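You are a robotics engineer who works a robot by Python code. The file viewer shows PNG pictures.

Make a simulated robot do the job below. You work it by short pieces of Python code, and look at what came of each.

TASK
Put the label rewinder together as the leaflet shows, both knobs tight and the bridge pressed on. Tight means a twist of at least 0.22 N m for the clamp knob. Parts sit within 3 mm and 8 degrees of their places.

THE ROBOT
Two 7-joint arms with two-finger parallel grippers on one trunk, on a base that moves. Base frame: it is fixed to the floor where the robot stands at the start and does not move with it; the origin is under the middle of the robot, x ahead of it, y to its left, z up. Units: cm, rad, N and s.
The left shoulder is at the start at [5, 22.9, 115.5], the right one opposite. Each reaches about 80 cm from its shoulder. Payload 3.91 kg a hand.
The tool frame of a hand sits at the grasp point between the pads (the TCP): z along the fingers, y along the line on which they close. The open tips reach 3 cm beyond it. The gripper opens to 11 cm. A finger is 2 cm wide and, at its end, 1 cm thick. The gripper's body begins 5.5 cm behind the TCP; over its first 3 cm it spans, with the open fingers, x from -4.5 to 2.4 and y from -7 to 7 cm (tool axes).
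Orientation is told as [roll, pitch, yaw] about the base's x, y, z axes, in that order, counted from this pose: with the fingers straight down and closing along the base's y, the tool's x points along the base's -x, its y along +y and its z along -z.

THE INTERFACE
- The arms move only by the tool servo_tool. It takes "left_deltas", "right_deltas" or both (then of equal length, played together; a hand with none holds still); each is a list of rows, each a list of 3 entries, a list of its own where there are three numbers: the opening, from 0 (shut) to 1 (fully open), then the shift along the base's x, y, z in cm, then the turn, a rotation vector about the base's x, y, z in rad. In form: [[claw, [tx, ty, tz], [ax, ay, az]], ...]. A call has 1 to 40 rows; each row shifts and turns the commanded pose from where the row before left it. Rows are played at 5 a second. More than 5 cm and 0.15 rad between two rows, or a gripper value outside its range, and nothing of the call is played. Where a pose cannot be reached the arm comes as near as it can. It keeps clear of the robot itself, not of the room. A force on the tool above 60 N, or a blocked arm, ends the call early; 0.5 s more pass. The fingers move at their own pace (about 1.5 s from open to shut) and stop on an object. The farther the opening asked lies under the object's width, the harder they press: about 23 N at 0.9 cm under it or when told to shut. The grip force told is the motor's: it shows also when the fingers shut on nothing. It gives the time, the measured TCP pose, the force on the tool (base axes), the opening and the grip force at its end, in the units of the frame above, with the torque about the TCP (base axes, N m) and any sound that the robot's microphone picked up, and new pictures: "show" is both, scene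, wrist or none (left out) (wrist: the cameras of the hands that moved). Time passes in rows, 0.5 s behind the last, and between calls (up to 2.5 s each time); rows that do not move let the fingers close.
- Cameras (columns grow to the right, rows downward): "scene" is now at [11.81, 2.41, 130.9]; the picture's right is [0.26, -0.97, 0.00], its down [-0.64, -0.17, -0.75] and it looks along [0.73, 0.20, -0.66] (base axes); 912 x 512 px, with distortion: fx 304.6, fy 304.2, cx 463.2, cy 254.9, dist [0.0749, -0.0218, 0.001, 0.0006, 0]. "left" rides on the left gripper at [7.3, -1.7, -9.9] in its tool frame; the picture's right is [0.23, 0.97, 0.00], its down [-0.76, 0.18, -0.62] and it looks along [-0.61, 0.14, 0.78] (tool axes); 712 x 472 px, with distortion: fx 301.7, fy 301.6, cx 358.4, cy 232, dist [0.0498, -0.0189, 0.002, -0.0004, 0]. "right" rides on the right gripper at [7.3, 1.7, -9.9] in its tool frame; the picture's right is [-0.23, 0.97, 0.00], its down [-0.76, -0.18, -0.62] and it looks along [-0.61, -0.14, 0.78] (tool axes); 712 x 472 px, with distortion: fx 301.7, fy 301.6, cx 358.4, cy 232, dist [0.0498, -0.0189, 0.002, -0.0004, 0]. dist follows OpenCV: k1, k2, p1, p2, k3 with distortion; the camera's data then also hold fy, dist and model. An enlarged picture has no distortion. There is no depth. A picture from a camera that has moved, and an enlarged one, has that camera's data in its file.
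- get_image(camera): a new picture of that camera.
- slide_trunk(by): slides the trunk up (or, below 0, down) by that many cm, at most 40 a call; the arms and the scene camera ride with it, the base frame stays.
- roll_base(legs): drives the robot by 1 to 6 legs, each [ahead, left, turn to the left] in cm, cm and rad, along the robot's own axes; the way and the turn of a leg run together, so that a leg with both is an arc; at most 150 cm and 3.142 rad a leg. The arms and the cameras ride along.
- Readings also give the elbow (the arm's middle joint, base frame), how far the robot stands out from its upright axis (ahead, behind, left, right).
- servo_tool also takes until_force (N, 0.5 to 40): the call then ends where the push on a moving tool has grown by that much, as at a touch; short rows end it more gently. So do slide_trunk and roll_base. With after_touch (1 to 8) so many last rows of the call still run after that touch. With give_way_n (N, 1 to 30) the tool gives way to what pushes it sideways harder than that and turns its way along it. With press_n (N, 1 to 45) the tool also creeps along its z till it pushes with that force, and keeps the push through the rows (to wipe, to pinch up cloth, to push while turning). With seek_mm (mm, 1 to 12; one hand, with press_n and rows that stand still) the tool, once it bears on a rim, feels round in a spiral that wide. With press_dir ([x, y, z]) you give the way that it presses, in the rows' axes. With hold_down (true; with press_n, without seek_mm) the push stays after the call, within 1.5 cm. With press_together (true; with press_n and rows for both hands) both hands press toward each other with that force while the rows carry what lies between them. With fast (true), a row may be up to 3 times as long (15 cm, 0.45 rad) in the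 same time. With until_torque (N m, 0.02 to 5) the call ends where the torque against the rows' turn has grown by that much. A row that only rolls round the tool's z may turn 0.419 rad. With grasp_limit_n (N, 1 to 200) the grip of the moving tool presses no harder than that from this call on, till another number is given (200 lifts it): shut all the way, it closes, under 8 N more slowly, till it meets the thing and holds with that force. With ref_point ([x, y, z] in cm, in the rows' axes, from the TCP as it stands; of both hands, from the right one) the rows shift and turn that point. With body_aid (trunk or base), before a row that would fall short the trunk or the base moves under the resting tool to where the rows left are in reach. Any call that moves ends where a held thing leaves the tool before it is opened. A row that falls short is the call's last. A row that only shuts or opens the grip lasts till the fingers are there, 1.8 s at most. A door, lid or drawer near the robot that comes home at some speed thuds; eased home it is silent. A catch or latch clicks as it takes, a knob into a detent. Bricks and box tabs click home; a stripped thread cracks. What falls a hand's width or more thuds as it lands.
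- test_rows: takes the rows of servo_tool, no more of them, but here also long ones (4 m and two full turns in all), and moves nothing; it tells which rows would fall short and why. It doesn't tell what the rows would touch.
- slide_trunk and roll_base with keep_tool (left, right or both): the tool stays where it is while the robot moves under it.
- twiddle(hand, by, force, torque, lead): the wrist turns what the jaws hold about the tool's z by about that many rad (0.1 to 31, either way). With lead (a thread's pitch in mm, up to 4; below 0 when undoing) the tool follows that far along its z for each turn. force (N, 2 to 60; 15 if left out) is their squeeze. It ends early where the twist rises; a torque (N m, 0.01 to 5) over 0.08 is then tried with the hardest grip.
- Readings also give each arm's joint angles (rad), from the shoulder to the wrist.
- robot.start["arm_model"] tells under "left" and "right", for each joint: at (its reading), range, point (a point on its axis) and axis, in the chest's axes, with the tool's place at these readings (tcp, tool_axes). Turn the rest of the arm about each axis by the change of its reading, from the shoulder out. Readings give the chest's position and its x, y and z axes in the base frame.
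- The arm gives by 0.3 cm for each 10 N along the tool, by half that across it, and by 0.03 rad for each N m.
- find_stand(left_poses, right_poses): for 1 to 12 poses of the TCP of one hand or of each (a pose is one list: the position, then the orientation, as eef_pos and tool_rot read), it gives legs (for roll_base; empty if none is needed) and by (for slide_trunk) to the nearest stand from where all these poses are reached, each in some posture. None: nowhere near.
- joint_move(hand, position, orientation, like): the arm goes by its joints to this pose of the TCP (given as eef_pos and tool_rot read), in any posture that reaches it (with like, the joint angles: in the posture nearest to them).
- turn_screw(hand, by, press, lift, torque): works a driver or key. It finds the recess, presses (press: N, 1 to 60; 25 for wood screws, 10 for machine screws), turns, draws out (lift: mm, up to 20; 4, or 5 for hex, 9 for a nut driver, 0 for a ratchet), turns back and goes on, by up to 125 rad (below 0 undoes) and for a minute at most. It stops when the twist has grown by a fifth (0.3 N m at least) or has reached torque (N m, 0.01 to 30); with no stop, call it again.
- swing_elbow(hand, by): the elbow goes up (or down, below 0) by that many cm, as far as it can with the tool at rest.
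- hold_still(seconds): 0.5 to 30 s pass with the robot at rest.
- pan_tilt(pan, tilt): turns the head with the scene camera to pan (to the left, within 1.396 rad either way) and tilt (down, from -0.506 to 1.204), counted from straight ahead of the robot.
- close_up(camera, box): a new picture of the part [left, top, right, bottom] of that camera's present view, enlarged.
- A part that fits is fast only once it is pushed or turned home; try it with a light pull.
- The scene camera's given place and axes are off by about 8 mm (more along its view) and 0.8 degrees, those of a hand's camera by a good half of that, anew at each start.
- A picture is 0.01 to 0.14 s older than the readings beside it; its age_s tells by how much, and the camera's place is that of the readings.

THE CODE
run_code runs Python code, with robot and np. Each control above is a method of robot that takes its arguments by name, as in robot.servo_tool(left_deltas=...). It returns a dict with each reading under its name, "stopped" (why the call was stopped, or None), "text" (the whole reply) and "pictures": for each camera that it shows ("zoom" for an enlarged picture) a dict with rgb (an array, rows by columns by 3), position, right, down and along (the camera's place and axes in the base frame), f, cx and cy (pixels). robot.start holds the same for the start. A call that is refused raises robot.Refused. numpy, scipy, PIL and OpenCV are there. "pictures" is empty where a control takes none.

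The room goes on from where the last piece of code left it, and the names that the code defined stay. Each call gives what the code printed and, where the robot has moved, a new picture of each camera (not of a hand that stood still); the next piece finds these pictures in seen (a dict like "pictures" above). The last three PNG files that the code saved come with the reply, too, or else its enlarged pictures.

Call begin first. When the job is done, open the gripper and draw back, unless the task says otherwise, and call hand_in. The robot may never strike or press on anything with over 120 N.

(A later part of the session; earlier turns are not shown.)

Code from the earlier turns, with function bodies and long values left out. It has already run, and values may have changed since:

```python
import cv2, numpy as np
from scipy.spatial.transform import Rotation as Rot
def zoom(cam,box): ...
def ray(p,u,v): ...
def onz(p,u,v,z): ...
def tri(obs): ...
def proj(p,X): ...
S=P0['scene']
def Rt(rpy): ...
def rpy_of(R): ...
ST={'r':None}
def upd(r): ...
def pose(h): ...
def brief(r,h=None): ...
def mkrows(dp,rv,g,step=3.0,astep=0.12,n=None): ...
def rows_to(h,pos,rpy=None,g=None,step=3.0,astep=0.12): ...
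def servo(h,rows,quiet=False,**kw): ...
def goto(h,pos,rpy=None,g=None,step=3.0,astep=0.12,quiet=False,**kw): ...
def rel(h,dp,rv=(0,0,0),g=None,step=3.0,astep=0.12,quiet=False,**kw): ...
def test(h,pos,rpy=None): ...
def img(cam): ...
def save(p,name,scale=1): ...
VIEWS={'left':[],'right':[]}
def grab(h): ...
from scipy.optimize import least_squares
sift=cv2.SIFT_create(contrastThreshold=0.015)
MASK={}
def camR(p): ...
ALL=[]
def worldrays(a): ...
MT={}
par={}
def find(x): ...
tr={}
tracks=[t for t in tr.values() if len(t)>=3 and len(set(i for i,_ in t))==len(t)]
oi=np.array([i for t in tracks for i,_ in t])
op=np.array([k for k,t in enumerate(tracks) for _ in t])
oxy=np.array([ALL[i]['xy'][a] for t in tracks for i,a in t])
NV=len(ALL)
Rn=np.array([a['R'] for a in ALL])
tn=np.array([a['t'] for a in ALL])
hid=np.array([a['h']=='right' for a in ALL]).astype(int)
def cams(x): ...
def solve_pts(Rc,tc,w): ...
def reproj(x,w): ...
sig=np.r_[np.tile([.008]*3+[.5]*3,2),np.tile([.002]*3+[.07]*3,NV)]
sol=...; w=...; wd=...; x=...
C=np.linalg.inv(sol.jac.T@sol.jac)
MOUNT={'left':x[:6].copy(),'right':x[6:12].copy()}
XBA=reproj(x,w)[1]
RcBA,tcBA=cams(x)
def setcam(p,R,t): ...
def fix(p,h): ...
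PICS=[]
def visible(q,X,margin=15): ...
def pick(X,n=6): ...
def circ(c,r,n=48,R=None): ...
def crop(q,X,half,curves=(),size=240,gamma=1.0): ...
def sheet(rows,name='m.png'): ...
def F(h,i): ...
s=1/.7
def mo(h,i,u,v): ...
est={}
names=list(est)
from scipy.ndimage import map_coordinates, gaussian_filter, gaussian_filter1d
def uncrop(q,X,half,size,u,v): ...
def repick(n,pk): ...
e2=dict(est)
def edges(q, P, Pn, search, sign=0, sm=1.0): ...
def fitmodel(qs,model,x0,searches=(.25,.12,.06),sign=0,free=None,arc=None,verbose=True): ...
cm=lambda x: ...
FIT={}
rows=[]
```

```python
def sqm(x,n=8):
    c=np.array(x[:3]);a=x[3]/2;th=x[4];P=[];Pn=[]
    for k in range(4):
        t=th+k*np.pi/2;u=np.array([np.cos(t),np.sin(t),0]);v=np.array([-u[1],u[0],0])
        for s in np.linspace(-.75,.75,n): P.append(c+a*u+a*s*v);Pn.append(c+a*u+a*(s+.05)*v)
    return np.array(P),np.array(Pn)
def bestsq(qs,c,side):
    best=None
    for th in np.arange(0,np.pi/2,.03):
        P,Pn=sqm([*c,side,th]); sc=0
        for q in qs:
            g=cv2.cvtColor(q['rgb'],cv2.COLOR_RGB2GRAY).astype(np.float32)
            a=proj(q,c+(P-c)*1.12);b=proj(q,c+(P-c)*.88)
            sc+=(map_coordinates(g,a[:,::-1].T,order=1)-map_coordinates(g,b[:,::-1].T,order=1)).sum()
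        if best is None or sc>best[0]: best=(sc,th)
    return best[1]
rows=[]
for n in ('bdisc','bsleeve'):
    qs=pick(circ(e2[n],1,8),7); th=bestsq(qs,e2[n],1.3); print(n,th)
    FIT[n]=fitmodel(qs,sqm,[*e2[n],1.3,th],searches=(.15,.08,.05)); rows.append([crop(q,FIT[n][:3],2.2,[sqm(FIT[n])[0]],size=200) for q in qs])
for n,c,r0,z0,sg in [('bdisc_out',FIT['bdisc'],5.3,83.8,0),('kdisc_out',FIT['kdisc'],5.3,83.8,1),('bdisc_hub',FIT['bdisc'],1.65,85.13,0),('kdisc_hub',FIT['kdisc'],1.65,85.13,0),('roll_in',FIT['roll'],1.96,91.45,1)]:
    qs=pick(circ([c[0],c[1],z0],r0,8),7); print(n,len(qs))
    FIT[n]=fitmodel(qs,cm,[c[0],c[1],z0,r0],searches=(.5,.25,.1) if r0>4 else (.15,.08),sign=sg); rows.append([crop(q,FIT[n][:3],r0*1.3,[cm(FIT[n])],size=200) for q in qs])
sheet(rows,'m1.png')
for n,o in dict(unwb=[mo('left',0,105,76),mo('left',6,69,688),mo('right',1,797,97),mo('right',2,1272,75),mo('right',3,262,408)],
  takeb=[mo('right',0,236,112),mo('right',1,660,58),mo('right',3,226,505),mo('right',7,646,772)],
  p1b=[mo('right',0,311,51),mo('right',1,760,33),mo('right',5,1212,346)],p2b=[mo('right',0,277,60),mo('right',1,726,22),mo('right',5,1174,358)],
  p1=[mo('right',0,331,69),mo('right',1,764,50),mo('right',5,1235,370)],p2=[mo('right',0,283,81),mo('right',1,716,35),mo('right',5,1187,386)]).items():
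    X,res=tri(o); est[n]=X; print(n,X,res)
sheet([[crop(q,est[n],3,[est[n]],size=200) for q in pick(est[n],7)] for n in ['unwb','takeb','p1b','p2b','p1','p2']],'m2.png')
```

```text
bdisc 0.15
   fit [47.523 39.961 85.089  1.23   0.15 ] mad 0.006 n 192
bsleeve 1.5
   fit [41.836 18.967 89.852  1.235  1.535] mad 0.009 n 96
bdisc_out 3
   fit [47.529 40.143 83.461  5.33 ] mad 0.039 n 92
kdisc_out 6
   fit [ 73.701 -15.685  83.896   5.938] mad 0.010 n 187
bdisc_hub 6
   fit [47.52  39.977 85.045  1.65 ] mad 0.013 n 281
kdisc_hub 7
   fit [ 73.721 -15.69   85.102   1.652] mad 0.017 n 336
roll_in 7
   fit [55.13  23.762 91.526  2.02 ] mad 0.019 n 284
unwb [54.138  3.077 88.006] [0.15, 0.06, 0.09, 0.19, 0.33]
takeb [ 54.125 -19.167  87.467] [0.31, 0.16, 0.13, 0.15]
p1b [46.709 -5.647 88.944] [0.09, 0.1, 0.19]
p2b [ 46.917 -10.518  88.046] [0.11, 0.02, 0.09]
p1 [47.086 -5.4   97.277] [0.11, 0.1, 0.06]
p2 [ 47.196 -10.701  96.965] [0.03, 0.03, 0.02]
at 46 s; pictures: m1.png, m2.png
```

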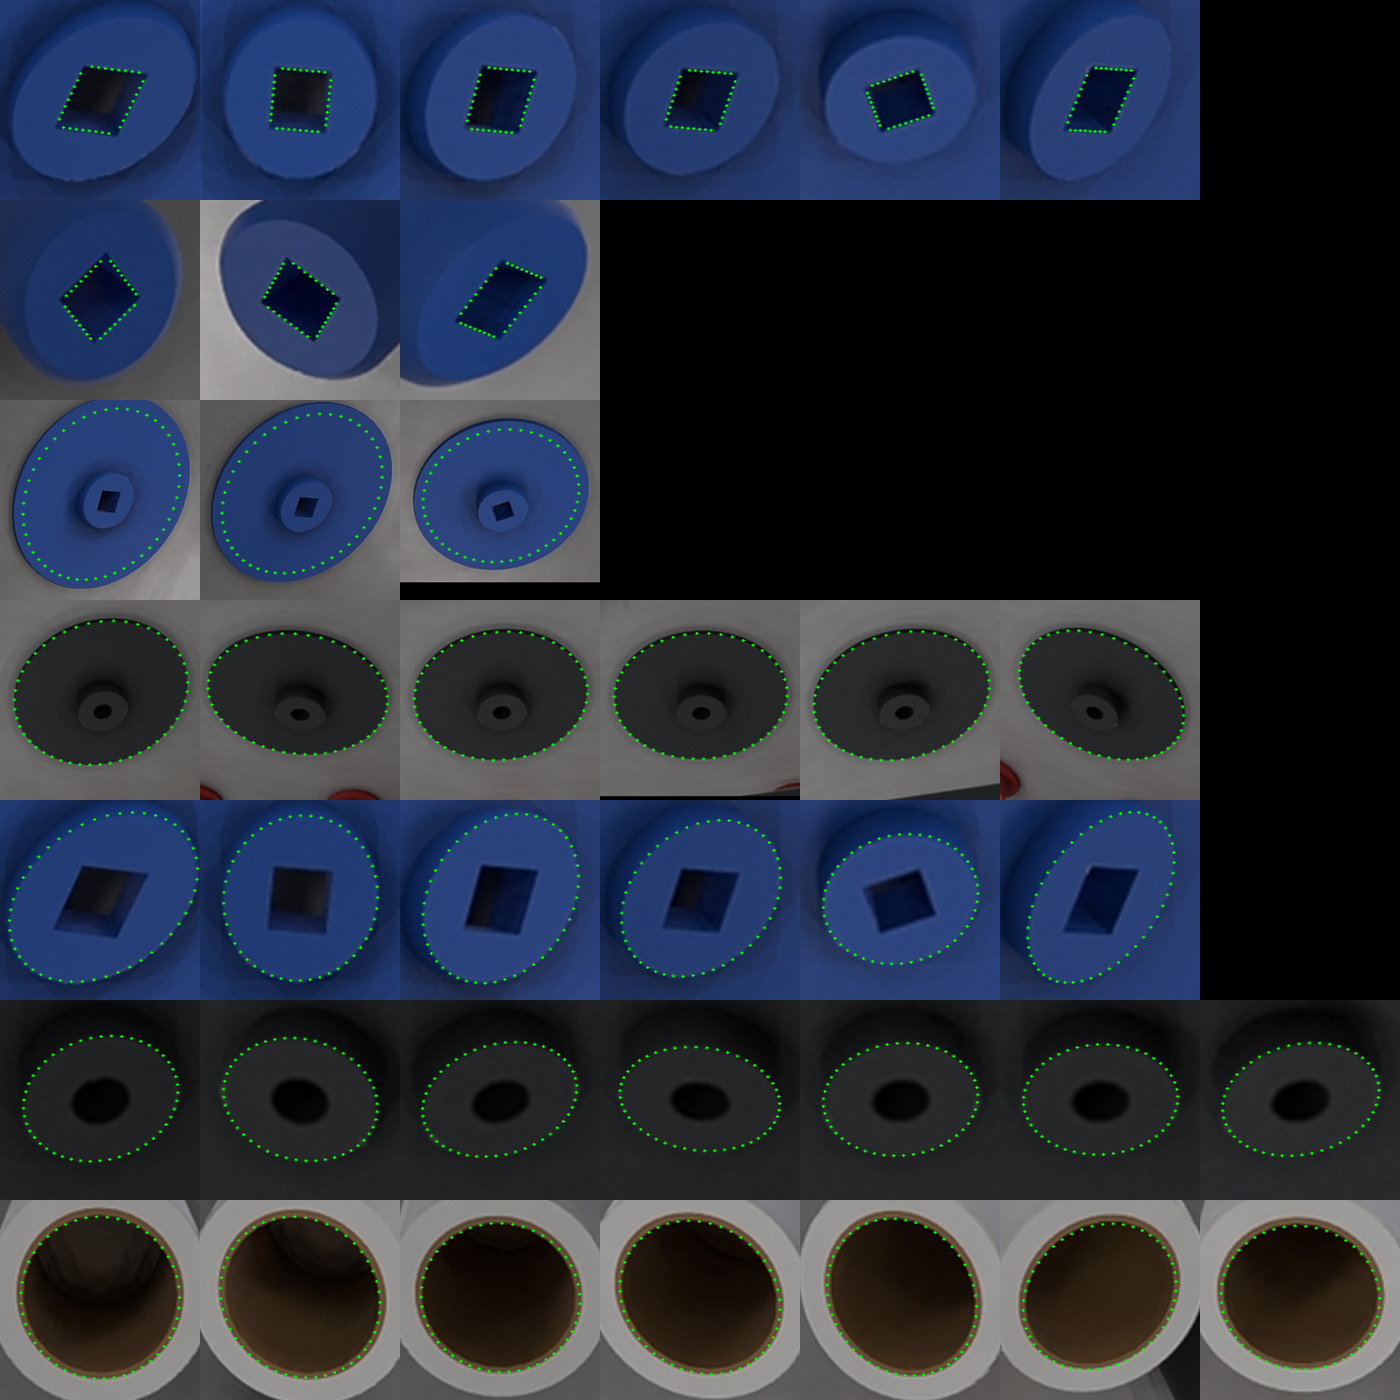

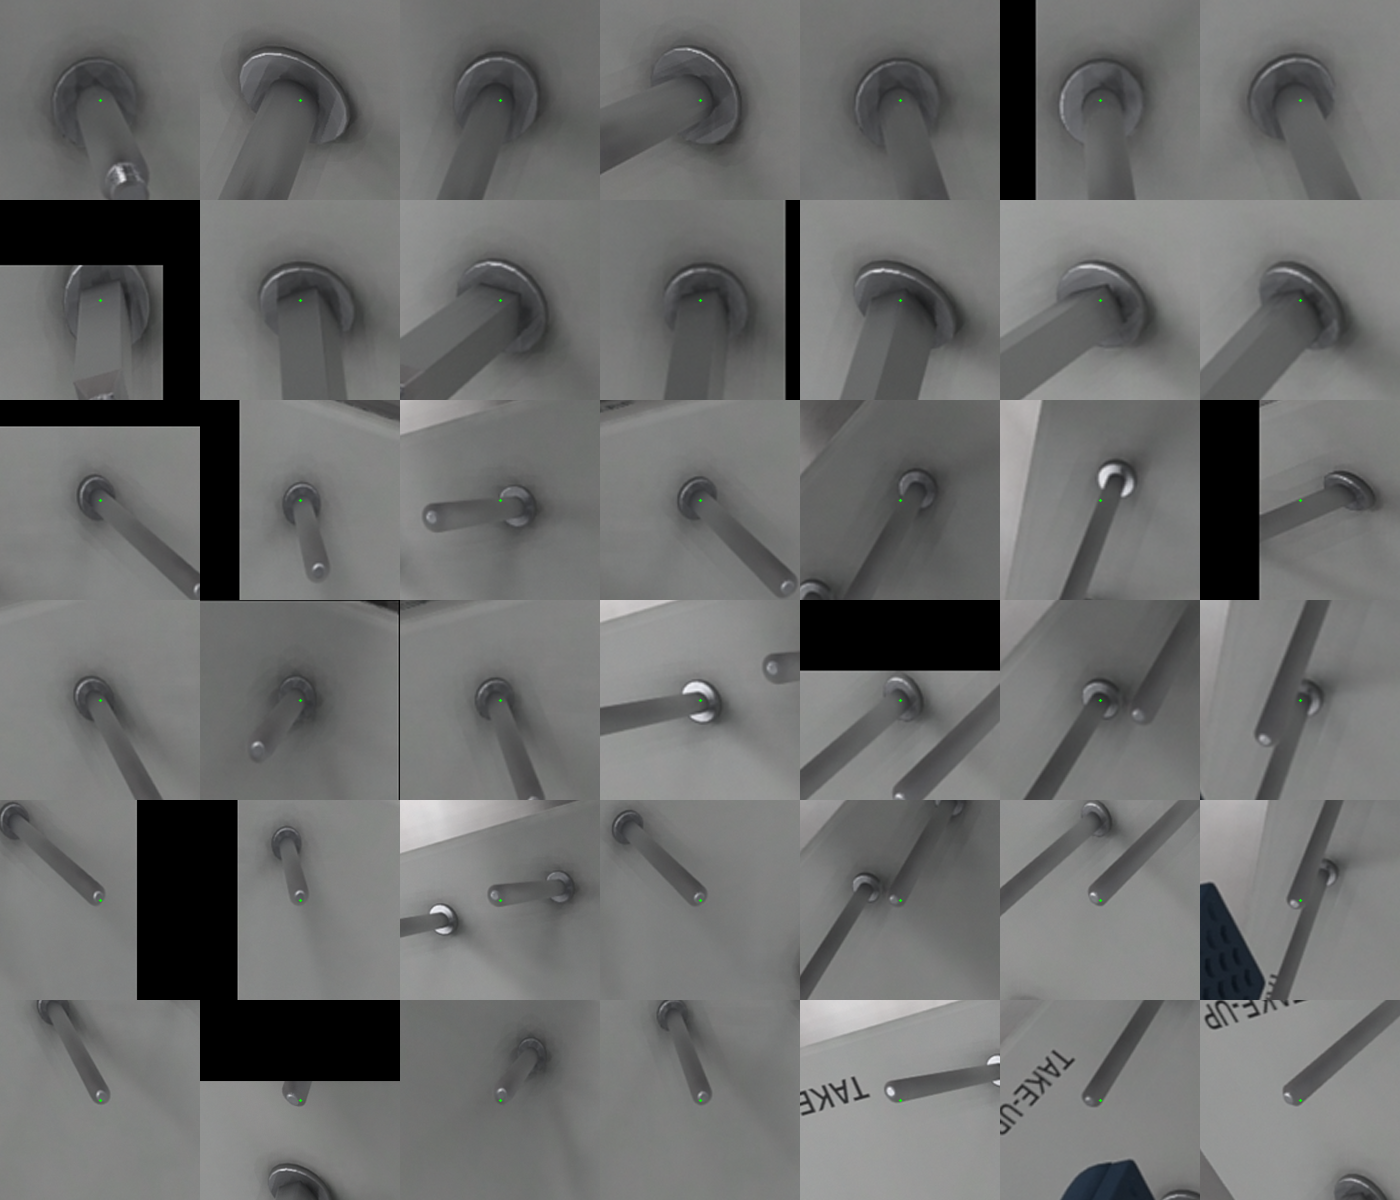

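```python
e2['p1']=repick('p1',[(97,895),(300,895),(494,894),(698,897),(894,899),(1097,895),(1294,903)])
e2['p2']=repick('p2',[(101,1096),(291,1098),(502,1095),(704,1097),(890,1091),(1091,1101),(1292,1096)])
e2['p1b']=repick('p1b',[(95,497),(301,501),(515,506),(697,498),(916,488),(1116,479),(1346,491)])
e2['p2b']=repick('p2b',[(92,697),(296,695),(494,698),(699,702),(900,698),(1100,698),None])
tk=e2['take']
qs=pick(circ([tk[0],tk[1],95.5],1,8),9)
sheet([[crop(q,[tk[0],tk[1],96],2.2,[],size=330) for q in qs[:4]],[crop(q,[tk[0],tk[1],96],2.2,[],size=330) for q in qs[4:8]],
 [crop(q,[54.246,2.888,97.8],2.2,[],size=330) for q in pick([54.246,2.888,97.8],8)[:4]],[crop(q,[54.246,2.888,97.8],2.2,[],size=330) for q in pick([54.246,2.888,97.8],8)[4:8]]],'m1.png')
sel=(XBA[:,0]>40)&(XBA[:,0]<50)&(XBA[:,1]>-26)&(XBA[:,1]<9)
print(np.percentile(XBA[sel,2],[10,25,50,75,90]),sel.sum())
sel=(XBA[:,0]>66)&(XBA[:,1]>0)&(XBA[:,1]<37)&(XBA[:,2]>85)
A=np.c_[np.ones(sel.sum()),XBA[sel,1],XBA[sel,2]-83.5]; co=least_squares(lambda c:A@c-XBA[sel,0],[70,0,.3],loss='cauchy',f_scale=.05).x; print('leaflet x=',co)
```

```text
p1 [46.934 -5.471 97.337] [0.03, 0.03, 0.05, 0.03, 0.01, 0.07, 0.04]
p2 [ 46.961 -10.638  97.363] [0.02, 0.05, 0.03, 0.05, 0.06, 0.03, 0.08]
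p1b [46.923 -5.501 87.668] [0.02, 0.05, 0.02, 0.03, 0.03, 0.02, 0.02]
p2b [ 46.909 -10.685  87.683] [0.03, 0.04, 0.02, 0.04, 0.04, 0.03]
[87.509 87.519 87.553 87.581 87.614] 100
leaflet x= [66.713  0.018  0.578]
at 46 s; pictures: m1.png
```

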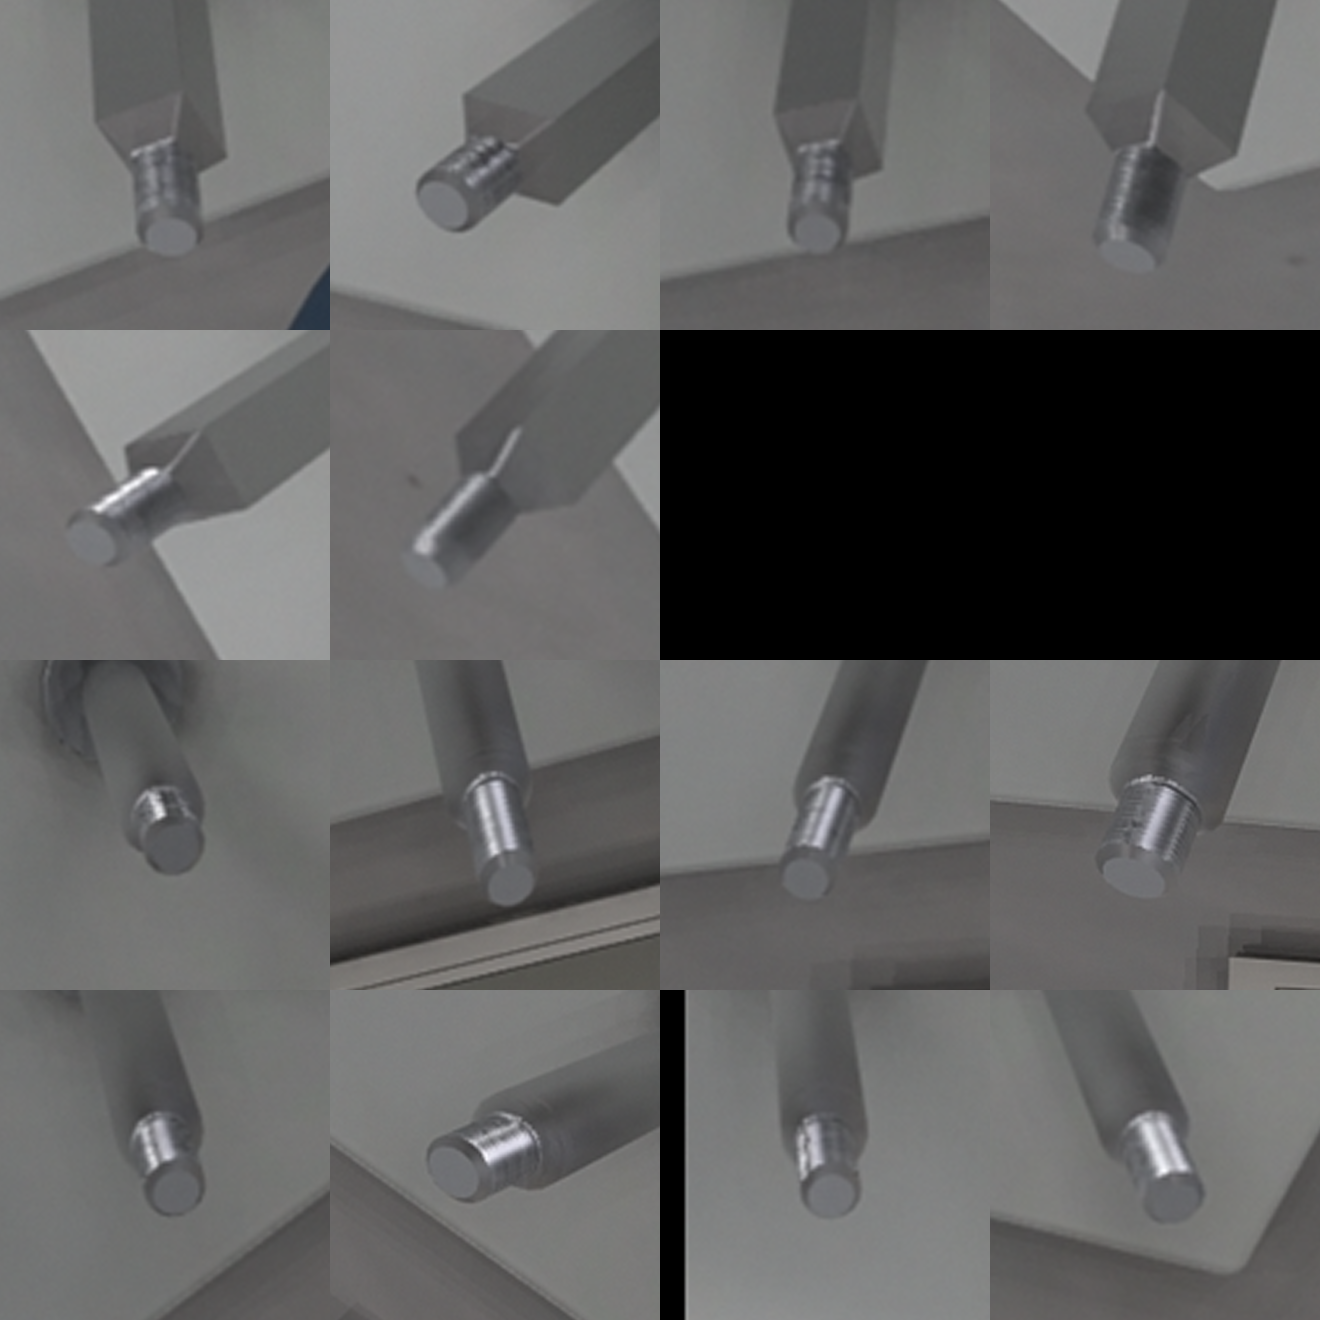

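```python
Xc=[tk[0],tk[1],96]
def u(i,a,b): return uncrop(qs[i],Xc,2.2,330,a%330,b%330)
cA=tri([u(0,95,122),u(2,773,113),u(3,1085,109),u(4,125,445),u(5,455,437)])
cB=tri([u(0,181,93),u(1,464,95),u(2,859,98),u(3,1161,90),u(4,203,430),u(5,521,427)])
print(cA,cB)
for i,(a,b) in [(0,(227,157)),(1,(557,206)),(1,(565,113)),(2,(882,168)),(3,(1238,153)),(4,(248,508)),(5,(578,503))]:
    print(i,onz(*u(i,a,b),95.3)-Xc)
for i,(a,b) in [(0,(95,122)),(0,(181,93)),(1,(464,95)),(2,(773,113)),(2,(859,98)),(3,(1085,109)),(3,(1161,90)),(4,(125,445)),(4,(203,430)),(5,(455,437)),(5,(521,427))]:
    print(i,onz(*u(i,a,b),95.3)-Xc)
for n in ('unw','take'):
    qq=pick(circ(e2[n],.5,8),9); FIT[n]=fitmodel(qq,cm,[*e2[n],.3],searches=(.06,.04),sign=-1)
sheet([[crop(q,FIT[n][:3],.8,[cm(FIT[n])[::2]],size=160) for q in pick(circ(e2[n],.5,8),8)] for n in ('unw','take')])
for nm,kw in dict(kdisc=dict(right_poses=[[73.7,-15.7,87,0,0,0],[54.2,2.9,104,0,0,0],[54.2,2.9,91,0,0,0]]),
  knobs=dict(right_poses=[[87.3,-17.3,87,0,0,0],[81.9,-29,87,0,0,0],[90,-9.3,92,0,0,0]]),
  gdisc=dict(left_poses=[[87,49.2,86.5,0,0,0],[87,49.2,100,0,0,0]]),
  blue=dict(left_poses=[[47.5,40,87,0,0,0],[54.2,-19,104,0,0,0],[54.2,-19,91,0,0,0]]),
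  core=dict(left_poses=[[71.8,45.9,91,0,0,0],[54.2,-19,108,0,0,0],[54.2,-19,95,0,0,0]])).items():
    print(nm,robot.find_stand(**kw)['text'])
```

```text
(array([ 53.62 , -19.602,  95.47 ]), [0.0, 0.0, 0.02, 0.01, 0.03]) (array([ 53.735, -18.752,  95.295]), [0.24, 0.86, 0.29, 0.12, 0.16, 0.09])
0 [ 0.659  0.561 -0.7  ]
1 [ 0.654  0.523 -0.7  ]
1 [-0.662  0.661 -0.7  ]
2 [ 0.645  0.574 -0.7  ]
3 [ 0.637  0.524 -0.7  ]
4 [ 0.596  0.494 -0.7  ]
5 [ 0.654  0.464 -0.7  ]
0 [-0.53 -0.63 -0.7 ]
0 [-0.499  0.525 -0.7  ]
1 [-0.546 -0.64  -0.7  ]
2 [-0.536 -0.62  -0.7  ]
2 [-0.494  0.571 -0.7  ]
3 [-0.543 -0.708 -0.7  ]
3 [-0.511  0.424 -0.7  ]
4 [-0.602 -0.693 -0.7  ]
4 [-0.56   0.473 -0.7  ]
5 [-0.511 -0.818 -0.7  ]
5 [-0.517  0.404 -0.7  ]
   fit [54.225  2.903 99.045  0.287] mad 0.016 n 343
   fit [ 54.202 -19.008  97.677   0.284] mad 0.010 n 300
kdisc legs: [[22.5, 0.0, 0.0]]
by: 0.0
knobs legs: [[15.0, -15.0, 0.0], [0.0, 0.0, 1.571]]
by: 0.0
gdisc legs: [[15.0, 52.5, 0.0], [0.0, 0.0, -1.571]]
by: 0.0
blue legs: [[15.0, -7.5, 0.0]]
by: 0.0
core legs: [[15.0, 0.0, 0.0], [0.0, 0.0, -0.524]]
by: 0.0
at 46 s; pictures: scene, m.png
```

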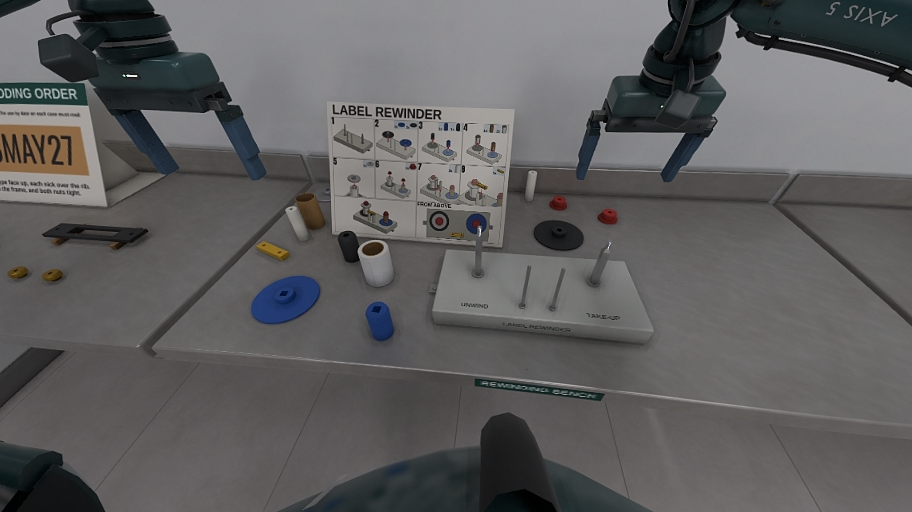

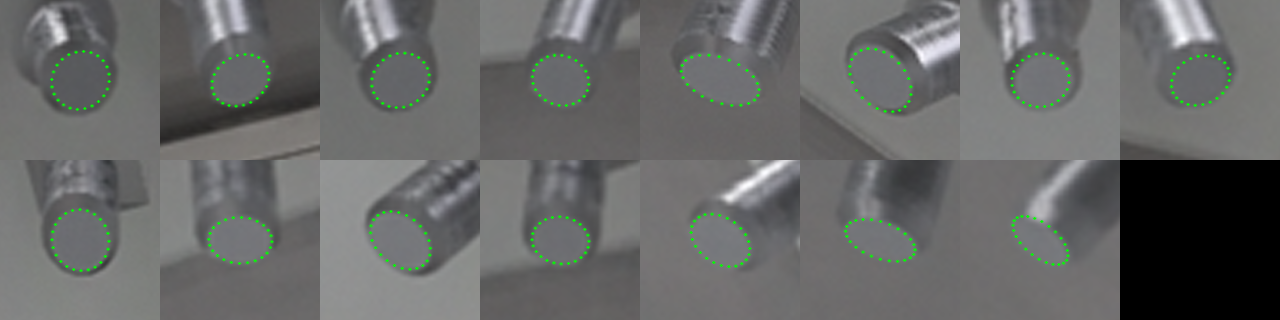

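```python
TZ=83.47
UNW=np.array([54.23,2.90,99.04]);TAKE=np.array([54.21,-19.01,97.66])
print(onz(S,570,408,TZ))
for p,o in [([36,45,108],[0,-0.2,-2.0]),([30,48,108],[0,-0.3,-1.9]),([32,45,106],[0,-0.4,-1.7])]:
    test('left',p,o)
print(ST['r']['text'])
```

```text
[35.067 -7.622 83.47 ]
every row is in reach
every row is in reach
every row is in reach
time_s: 45.8
left_eef_pos: [45.92, 37.83, 113.95]
left_tool_rot: [-0.003, -0.002, -0.004]
left_wrist_force: [-0.6, 0.2, -0.3]
left_mean force: [-0.27, 0.05, -0.18]
left_ft_torque: [-0.02, 0.01, 0.0]
left_opening: 11.0
left_grip_force: 0.0
left_joint angles: [2.225, 1.051, -1.929, 1.525, 1.878, -1.799, 0.45]
left_elbow: [19.1, 48.97, 125.67]
right_eef_pos: [55.94, -17.98, 111.11]
right_tool_rot: [-0.006, -0.196, 0.008]
right_wrist_force: [0.3, -1.1, -0.8]
right_mean force: [-0.17, -0.37, 0.4]
right_ft_torque: [0.01, -0.01, 0.01]
right_opening: 10.99
right_grip_force: 0.1
right_joint angles: [1.953, 0.576, -1.721, 1.386, -1.41, 1.553, -2.351]
right_elbow: [30.57, -37.94, 125.62]
trunk travel left (down, up): [-37.5, 12.8]
robot x, y, heading: [0.02, -0.11, -0.004]
stands out: [59.2, 29.5, 55.4, 44.8]
chest position: [0.07, -0.06, 115.72]
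chest axes: [[1.0, 0.0, 0.0], [0.0, 1.0, -0.0001], [0.0, 0.0001, 1.0]]
head pan, tilt: [0.098, 0.719]
at 46 s; pictures: scene
```

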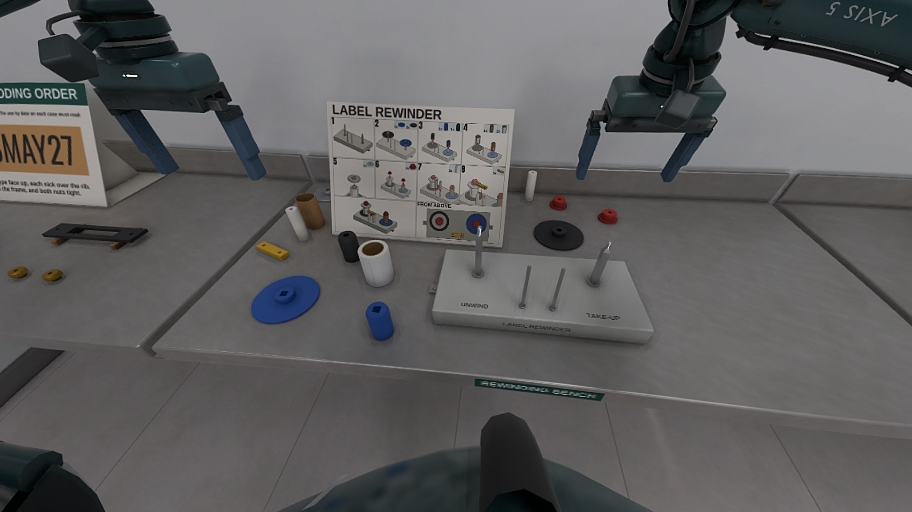

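```python
goto('left',[32,45,108],[0,-0.3,-1.9])
print(ST['r']['left_elbow'],ST['r']['left_joint angles'])
```

```text
left pos [31.98, 45.02, 108.17] rot [-0.001, -0.301, -1.896] F [-0.5, -0.1, 0.9] T [0.01, 0.03, -0.01] open 11.0 grip 0.1
[5.74, 54.09, 115.79] [2.089, 1.613, -1.731, 1.798, 1.953, -1.944, -1.581]
at 49 s; pictures: scene, left
```

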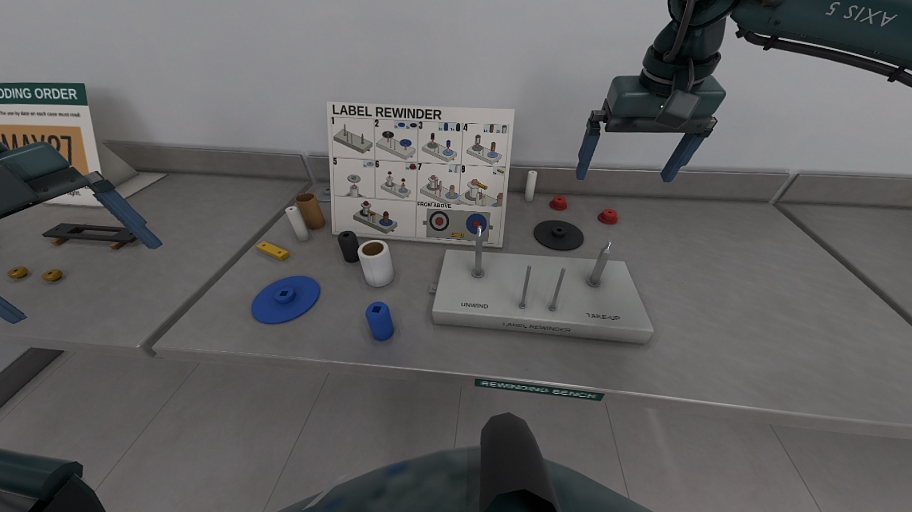

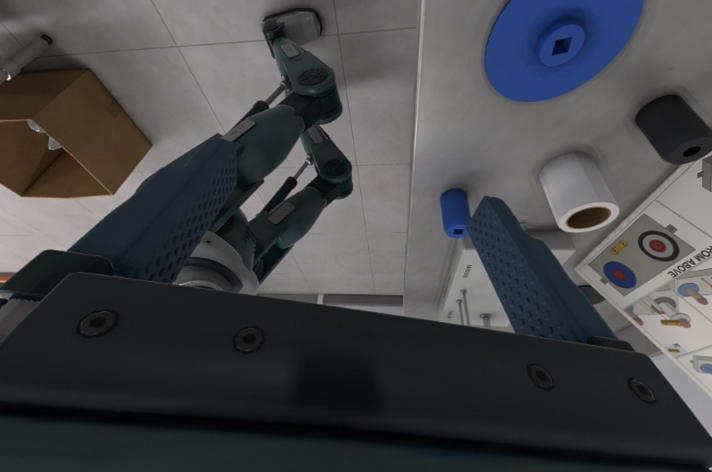

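```python
A1=fix(seen['left'],'left')
p=[22,45,100]; o=[0,-0.75,-1.75]
t=test('left',p,o)
if 'every' in t['text']:
    goto('left',p,o); A2=fix(img('left'),'left')
    print(ST['r']['stands out'])
```

```text
every row is in reach
left pos [21.94, 44.92, 99.83] rot [0.008, -0.747, -1.752] F [0.4, 0.1, -0.6] T [0.0, 0.02, 0.0] open 11.0 grip 0.1
[59.2, 29.5, 62.6, 44.8]
at 51 s; pictures: scene, left
```

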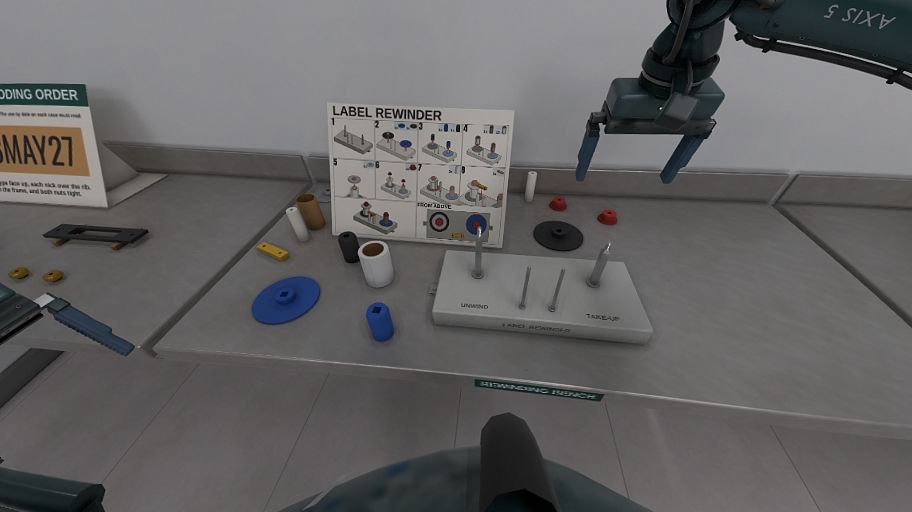

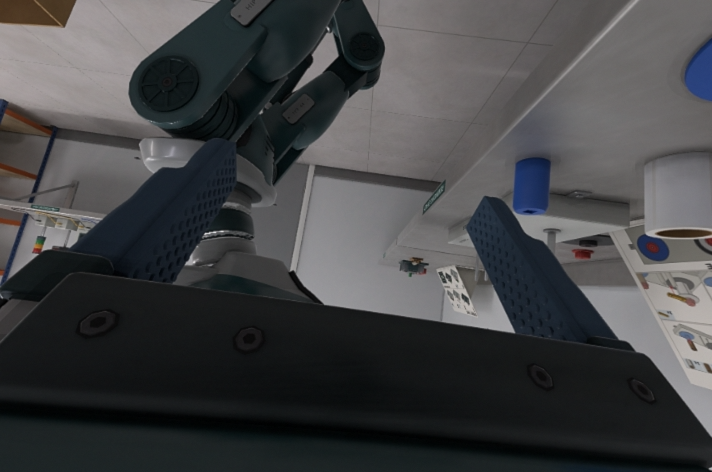

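```python
def ony(p,u,v,y):
    o,w=ray(p,u,v); return o+w*(y-o[1])/w[1]
print('pelvis',ony(A2,277,197,0),'waist',ony(A2,255,245,0),'chest',ony(A2,322,303,0),ony(A2,292,272,0),'thigh',ony(A2,305,150,-10))
print('knee R',tri([(A2,364,47),(A1,337,168)]),ony(A2,384,50,-12), 'kneeL',ony(A1,342,110,12))
print('edge',onz(A2,445,190,TZ), onz(A2,640,0,TZ))
goto('left',[32,45,108],[0,-0.3,-1.6],quiet=True)
goto('left',[42,36,110],[0,0,0])
```

```text
pelvis [ 3.783 -0.    87.782] waist [ 1.534  0.    97.551] chest [ 15.758   0.    106.166] [  9.315   0.    101.484] thigh [  4.819 -10.     73.207]
knee R (array([ 14.566, -11.451,  43.241]), [0.29, 0.29]) [ 19.42  -12.     43.125] kneeL [20.364 12.    48.152]
edge [34.407  5.245 83.47 ] [35.436 41.183 83.47 ]
left pos [41.84, 35.98, 109.95] rot [0.005, 0.004, 0.001] F [-0.3, 0.3, -0.3] T [-0.01, -0.03, 0.01] open 11.0 grip 0.1
at 56 s; pictures: scene, left
```

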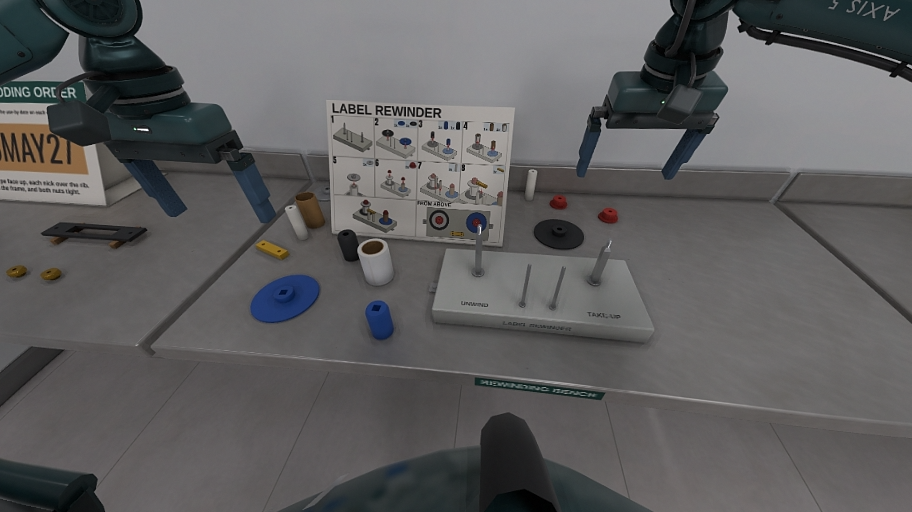

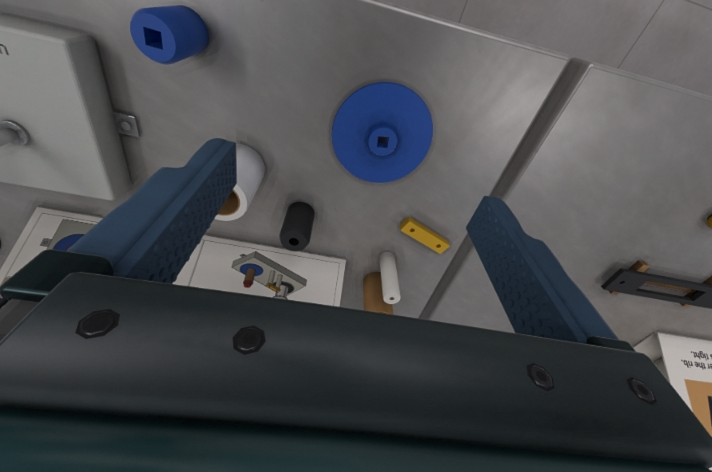

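```python
NOM={}
for h in ('left','right'):
    T=[];Rr=[]
    for V in VIEWS[h]:
        p,R=V['pose']; T.append(R.T@(np.array(V['full']['position'])-p)); Rr.append(R.T@camR(V['full']))
    Rm=Rot.from_matrix(np.array(Rr)).mean(); print(h,np.mean(T,0),np.std(T,0),(Rm.inv()*Rot.from_matrix(np.array(Rr))).as_rotvec().std(0))
    NOM[h]=(Rm.as_matrix(),np.mean(T,0))
# tool pose from BA cameras vs readings
def tool_from_cam(q,h):
    Rn_,tn_=NOM[h]; m=MOUNT[h]; Rtc=Rn_@Rot.from_rotvec(m[:3]).as_matrix(); ttc=tn_+Rn_@m[3:]
    R=camR(q)@Rtc.T; return np.array(q['position'])-R@ttc,R
for i,a in enumerate(ALL):
    p,R=tool_from_cam(setcam({},RcBA[i],tcBA[i]),a['h']); print(a['h'],p,rpy_of(R),'read-BA',a['V']['pose'][0]-p)
eB=np.linalg.norm(reproj(x,w)[0],axis=1)
good=(eB<0.8)
cnt=np.bincount(op,weights=good,minlength=len(tracks))
obs=[(i,a) for t in tracks for i,a in t]
keep=[k for k in range(len(obs)) if good[k] and cnt[op[k]]>=3]
MAPX=XBA[op[keep]]; MAPD=np.array([ALL[obs[k][0]]['d'][obs[k][1]] for k in keep]); MAPI=op[keep]; print(len(keep),len(set(MAPI)))
```

```text
left [ 7.336 -1.67  -9.768] [0.086 0.073 0.079] [0.002 0.001 0.001]
right [ 7.355  1.7   -9.884] [0.086 0.112 0.057] [0.001 0.001 0.002]
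left [ 46.211  23.965 113.083] [-0.001 -0.001  0.001] read-BA [0.019 0.045 0.077]
left [ 47.877  13.955 112.853] [0.006 0.002 0.498] read-BA [ 0.103 -0.085  0.047]
left [ 49.965  22.09  113.026] [0.    0.    1.102] read-BA [0.105 0.02  0.024]
left [ 51.975  32.04  113.024] [-0.003 -0.002 -0.502] read-BA [-0.135  0.06   0.066]
left [ 52.068  29.916 112.909] [-0.001  0.001 -1.1  ] read-BA [-0.038  0.114 -0.039]
left [ 49.978  23.961 113.043] [-0.002 -0.453 -0.   ] read-BA [ 0.052 -0.021  0.047]
left [ 47.991  15.9   112.955] [ 0.349 -0.202  0.002] read-BA [ 0.029  0.06  -0.035]
left [ 48.121  30.047 112.99 ] [-0.347 -0.202 -0.004] read-BA [ 0.019 -0.057 -0.1  ]
left [ 53.898  24.051 112.172] [0.    0.155 0.006] read-BA [ 0.062  0.119 -0.022]
left [ 45.978  37.794 114.042] [-0.003 -0.001 -0.002] read-BA [-0.028  0.036  0.008]
right [ 45.944 -13.849 112.847] [ 0.001 -0.     0.   ] read-BA [-0.024 -0.171 -0.057]
right [ 50.091  -5.839 113.107] [-0.002 -0.003  0.499] read-BA [-0.141 -0.041  0.083]
right [ 50.125   2.05  112.969] [-0.002  0.001 -0.497] read-BA [0.085 0.2   0.041]
right [ 52.027   5.742 113.019] [-0.003  0.    -1.002] read-BA [ 0.003 -0.012 -0.019]
right [ 49.857   0.085 113.01 ] [ 0.007 -0.454 -0.004] read-BA [0.023 0.015 0.03 ]
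right [ 47.973  -9.972 112.898] [ 0.345 -0.203  0.002] read-BA [ 0.067  0.022 -0.078]
right [ 50.088   5.885 113.082] [-0.345 -0.192 -0.002] read-BA [ 0.042 -0.075  0.058]
right [ 53.852   0.133 111.875] [ 0.     0.145 -0.003] read-BA [ 0.018  0.007 -0.015]
right [ 55.922 -17.992 111.088] [-0.003 -0.197  0.006] read-BA [0.018 0.012 0.022]
2933 584
at 56 s; pictures: none, as the robot has not moved
```

```python
TILES=([0,0,356,236],[356,0,712,236],[178,60,534,296])
def feats(tiles):
    pts=[];des=[]
    for t in tiles:
        g=cv2.cvtColor(t['rgb'],cv2.COLOR_RGB2GRAY); k,d=sift.detectAndCompute(g,None)
        if not k: continue
        pts.append((np.array([q.pt for q in k])-0.25-[t['cx'],t['cy']])/t['f']); des.append(d)
    d=np.vstack(des); return np.vstack(pts),np.sqrt(d/d.sum(1,keepdims=True)).astype(np.float32)
def pnp(tiles,R0_,t0_,gate=0.05,sp=0.3,sr=0.005):
    xy,d=feats(tiles)
    c=(MAPX-t0_)@R0_; fr=c[:,2]>3; pr=c[:,:2]/np.where(fr,c[:,2],1)[:,None]
    D=np.sqrt(np.maximum(2-2*d@MAPD.T,0))
    far=(np.abs(xy[:,None,0]-pr[None,:,0])>gate)|(np.abs(xy[:,None,1]-pr[None,:,1])>gate)|~fr[None,:]
    D[far]=9
    j=D.argmin(1); b=D[np.arange(len(j)),j]; D2=np.where(MAPI[None,:]==MAPI[j][:,None],9,D).min(1)
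    ok=(b<0.42)&(b<0.85*D2)
    X=MAPX[j[ok]]; z=xy[ok]
    if ok.sum()<6: return R0_,t0_,0,None
    def res(e):
        R=Rot.from_rotvec(e[:3]).as_matrix()@R0_; c=(X-t0_-e[3:])@R; return (c[:,:2]/c[:,2:]-z)*617
    e=np.zeros(6); sg=np.r_[[sr]*3,[sp]*3]
    for cs in (15,8,4,2,1,1,.8):
        w=1/(1+(np.linalg.norm(res(e),axis=1)/cs)**2)**1.0
        s=least_squares(lambda e:np.r_[(res(e)*w[:,None]).ravel()/.6,e/sg],e,x_scale=sg); e=s.x
    n=int((np.linalg.norm(res(e),axis=1)<1.2).sum()); sd=np.sqrt(np.diag(np.linalg.inv(s.jac.T@s.jac)))
    return Rot.from_rotvec(e[:3]).as_matrix()@R0_,t0_+e[3:],n,sd
class View: pass
def look(h,boxes=TILES,verbose=True,**kw):
    v=View(); v.h=h; f=fix(img(h),h); ts=[zoom(h,b) for b in boxes]
    R,t,n,sd=pnp(ts,camR(f),np.array(f['position']),**kw)
    v.R,v.t,v.n=R,t,n; v.full=setcam(f,R,t); v.tiles=[setcam(q,R,t) for q in ts]; v.raw=f
    v.p,v.Rt=tool_from_cam(v.full,h); v.read=pose(h)
    if verbose: print('look',h,'n',n,'tcp',v.p,'rpy',rpy_of(v.Rt),'tcp-read',v.p-v.read[0],'cam-raw',t-f['position'],'sd',None if sd is None else sd[3:])
    return v
def zoomat(v,X,half):
    uv=proj(v.full,X)[0]; dep=(np.array(X)-v.t)@v.R[:,2]; hp=max(half*v.full['f']/dep,40)
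    W,H=v.full['rgb'].shape[1],v.full['rgb'].shape[0]
    l=int(np.clip(uv[0]-1.5*hp,0,W-30));t=int(np.clip(uv[1]-hp,0,H-20));r=int(np.clip(uv[0]+1.5*hp,30,W));b=int(np.clip(uv[1]+hp,20,H))
    return setcam(zoom(v.h,[l,t,r,b]),v.R,v.t)
goto('right',[34,-16,112],[0,0,0],quiet=True); goto('left',[34,30,112],[0,0,0],quiet=True)
v=look('left');v=look('right')
r=upd(robot.roll_base(legs=[[18,0,0]])); print(r['text'])
v=look('left');v=look('right')
save(np.zeros((8,8,3),np.uint8),'m.png')
```

```text
look left n 16 tcp [ 34.256  29.935 111.924] rpy [-0.003 -0.003 -0.002] tcp-read [-0.004 -0.015  0.084] cam-raw [0.045 0.022 0.002] sd [0.068 0.124 0.065]
look right n 73 tcp [ 34.303 -15.785 111.972] rpy [-0.008  0.    -0.003] tcp-read [0.093 0.085 0.002] cam-raw [ 0.117  0.183 -0.014] sd [0.061 0.08  0.046]
time_s: 61.0
left_eef_pos: [52.31, 29.77, 111.88]
left_tool_rot: [-0.002, -0.001, -0.004]
left_wrist_force: [0.2, 0.3, 0.3]
left_ft_torque: [-0.02, 0.01, -0.03]
left_opening: 11.0
left_grip_force: 0.1
left_joint angles: [2.018, 1.241, -1.532, 2.11, 1.944, -1.88, 0.93]
left_elbow: [33.77, 51.37, 120.84]
right_eef_pos: [52.21, -15.93, 111.95]
right_tool_rot: [-0.005, 0.0, -0.004]
right_wrist_force: [0.3, 0.2, -0.2]
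right_ft_torque: [0.0, 0.0, 0.03]
right_opening: 10.99
right_grip_force: 0.1
right_joint angles: [2.091, 0.815, -1.616, 2.107, -1.094, 1.679, -1.829]
right_elbow: [42.68, -44.01, 127.0]
trunk travel left (down, up): [-37.7, 12.6]
robot x, y, heading: [18.03, -0.11, -0.0]
stands out: [38.9, 29.5, 57.9, 50.0]
chest position: [18.02, 0.11, 115.68]
chest axes: [[1.0, -0.0015, -0.0004], [0.0015, 1.0, 0.0], [0.0004, 0.0, 1.0]]
head pan, tilt: [0.098, 0.721]
look left n 163 tcp [ 52.313  29.797 111.892] rpy [-0.004 -0.002 -0.003] tcp-read [0.003 0.027 0.012] cam-raw [-0.062 -0.047 -0.095] sd [0.051 0.024 0.034]
look right n 151 tcp [ 52.246 -15.909 111.924] rpy [-0.005 -0.001 -0.005] tcp-read [ 0.036  0.021 -0.026] cam-raw [ 0.    -0.102  0.102] sd [0.049 0.021 0.039]
at 61 s; pictures: scene, right, left, m.png
```

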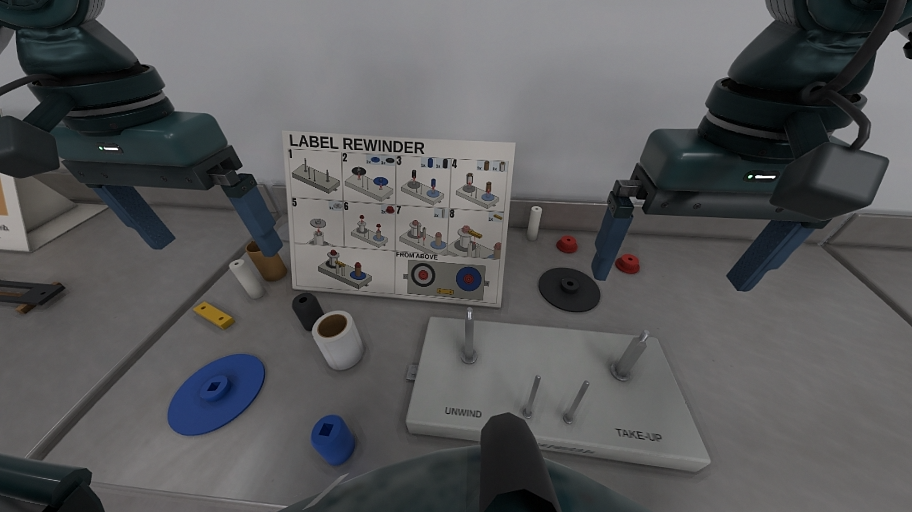

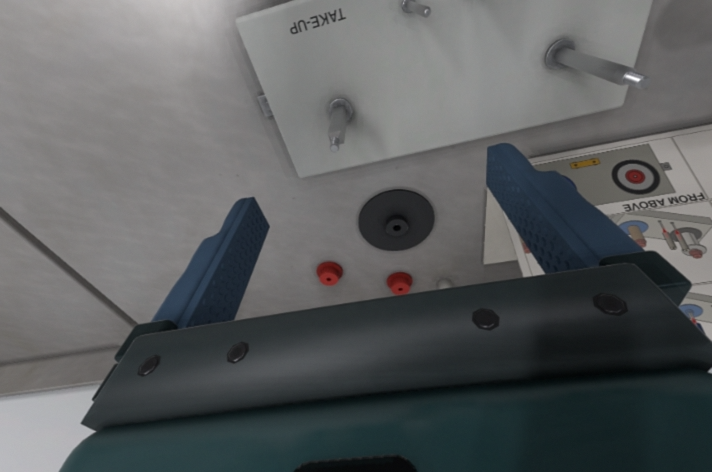

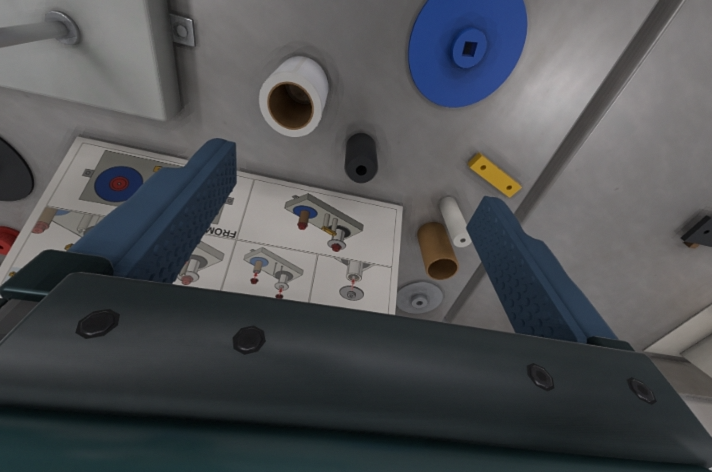

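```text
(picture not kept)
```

```python
goto('right',[58,-12,107],[0,0,0],g=0.5,quiet=True); v=look('right'); p0=v.p.copy(); acc=np.zeros(3)
for d in ([0,0,0],[0.1,0,0],[0.1,0,0],[0,0.1,0],[0,0.1,0],[-0.2,-0.2,0],[0,0,-3],[0,0,3],[3,0,0],[-3,0,0]):
    r=rel('right',d,quiet=True); acc+=d; v=look('right',verbose=False); print(d,'err',v.p-p0-acc,'rpy',rpy_of(v.Rt),'read err',v.read[0]-v.p,v.n,r['chest position'],r['time_s'])
test('right',[73.7,-15.7,87],[0,0,0])
```

```text
look right n 95 tcp [ 58.063 -11.997 107.006] rpy [-0.     0.003 -0.006] tcp-read [-0.017  0.013 -0.064] cam-raw [ 0.037 -0.023  0.082] sd [0.051 0.03  0.036]
[0, 0, 0] err [-0.037  0.003 -0.04 ] rpy [-0.001 -0.002  0.003] read err [ 0.034 -0.007  0.074] 94 [18.05, 0.12, 115.68] 62.3
[0.1, 0, 0] err [-0.037  0.006  0.086] rpy [-0.    -0.002  0.003] read err [ 0.125  0.001 -0.002] 105 [18.05, 0.11, 115.68] 62.8
[0.1, 0, 0] err [-0.038  0.003 -0.006] rpy [-0.    -0.002  0.003] read err [-0.015  0.024 -0.03 ] 99 [18.05, 0.11, 115.68] 63.3
[0, 0.1, 0] err [-0.033 -0.084 -0.01 ] rpy [-0.    -0.002  0.003] read err [-0.02   0.01  -0.026] 97 [18.05, 0.11, 115.68] 63.6
[0, 0.1, 0] err [-0.053 -0.018 -0.01 ] rpy [-0.001 -0.002  0.003] read err [ 0.03  -0.035 -0.066] 99 [18.05, 0.11, 115.68] 64.2
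[-0.2, -0.2, 0] err [-0.015  0.018  0.069] rpy [-0.    -0.003  0.003] read err [ 0.023 -0.042  0.045] 101 [18.05, 0.11, 115.68] 64.7
[0, 0, -3] err [-0.013  0.038  0.013] rpy [-0.001 -0.001  0.003] read err [ 0.04   0.018 -0.019] 68 [18.04, 0.11, 115.66] 65.4
[0, 0, 3] err [-0.03   0.027  0.045] rpy [-0.    -0.003  0.003] read err [-0.003 -0.041 -0.051] 104 [18.07, 0.11, 115.66] 66.0
[3, 0, 0] err [-0.018 -0.013  0.024] rpy [-0.001  0.001  0.004] read err [ 0.015 -0.071 -0.14 ] 110 [18.03, 0.12, 115.66] 66.6
[-3, 0, 0] err [-0.025  0.032  0.075] rpy [-0.    -0.004  0.002] read err [ 0.042 -0.186 -0.051] 100 [18.07, 0.11, 115.72] 67.2
every row is in reach
at 67 s; pictures: scene, right, 245_zoom.png, 246_zoom.png, 247_zoom.png
```

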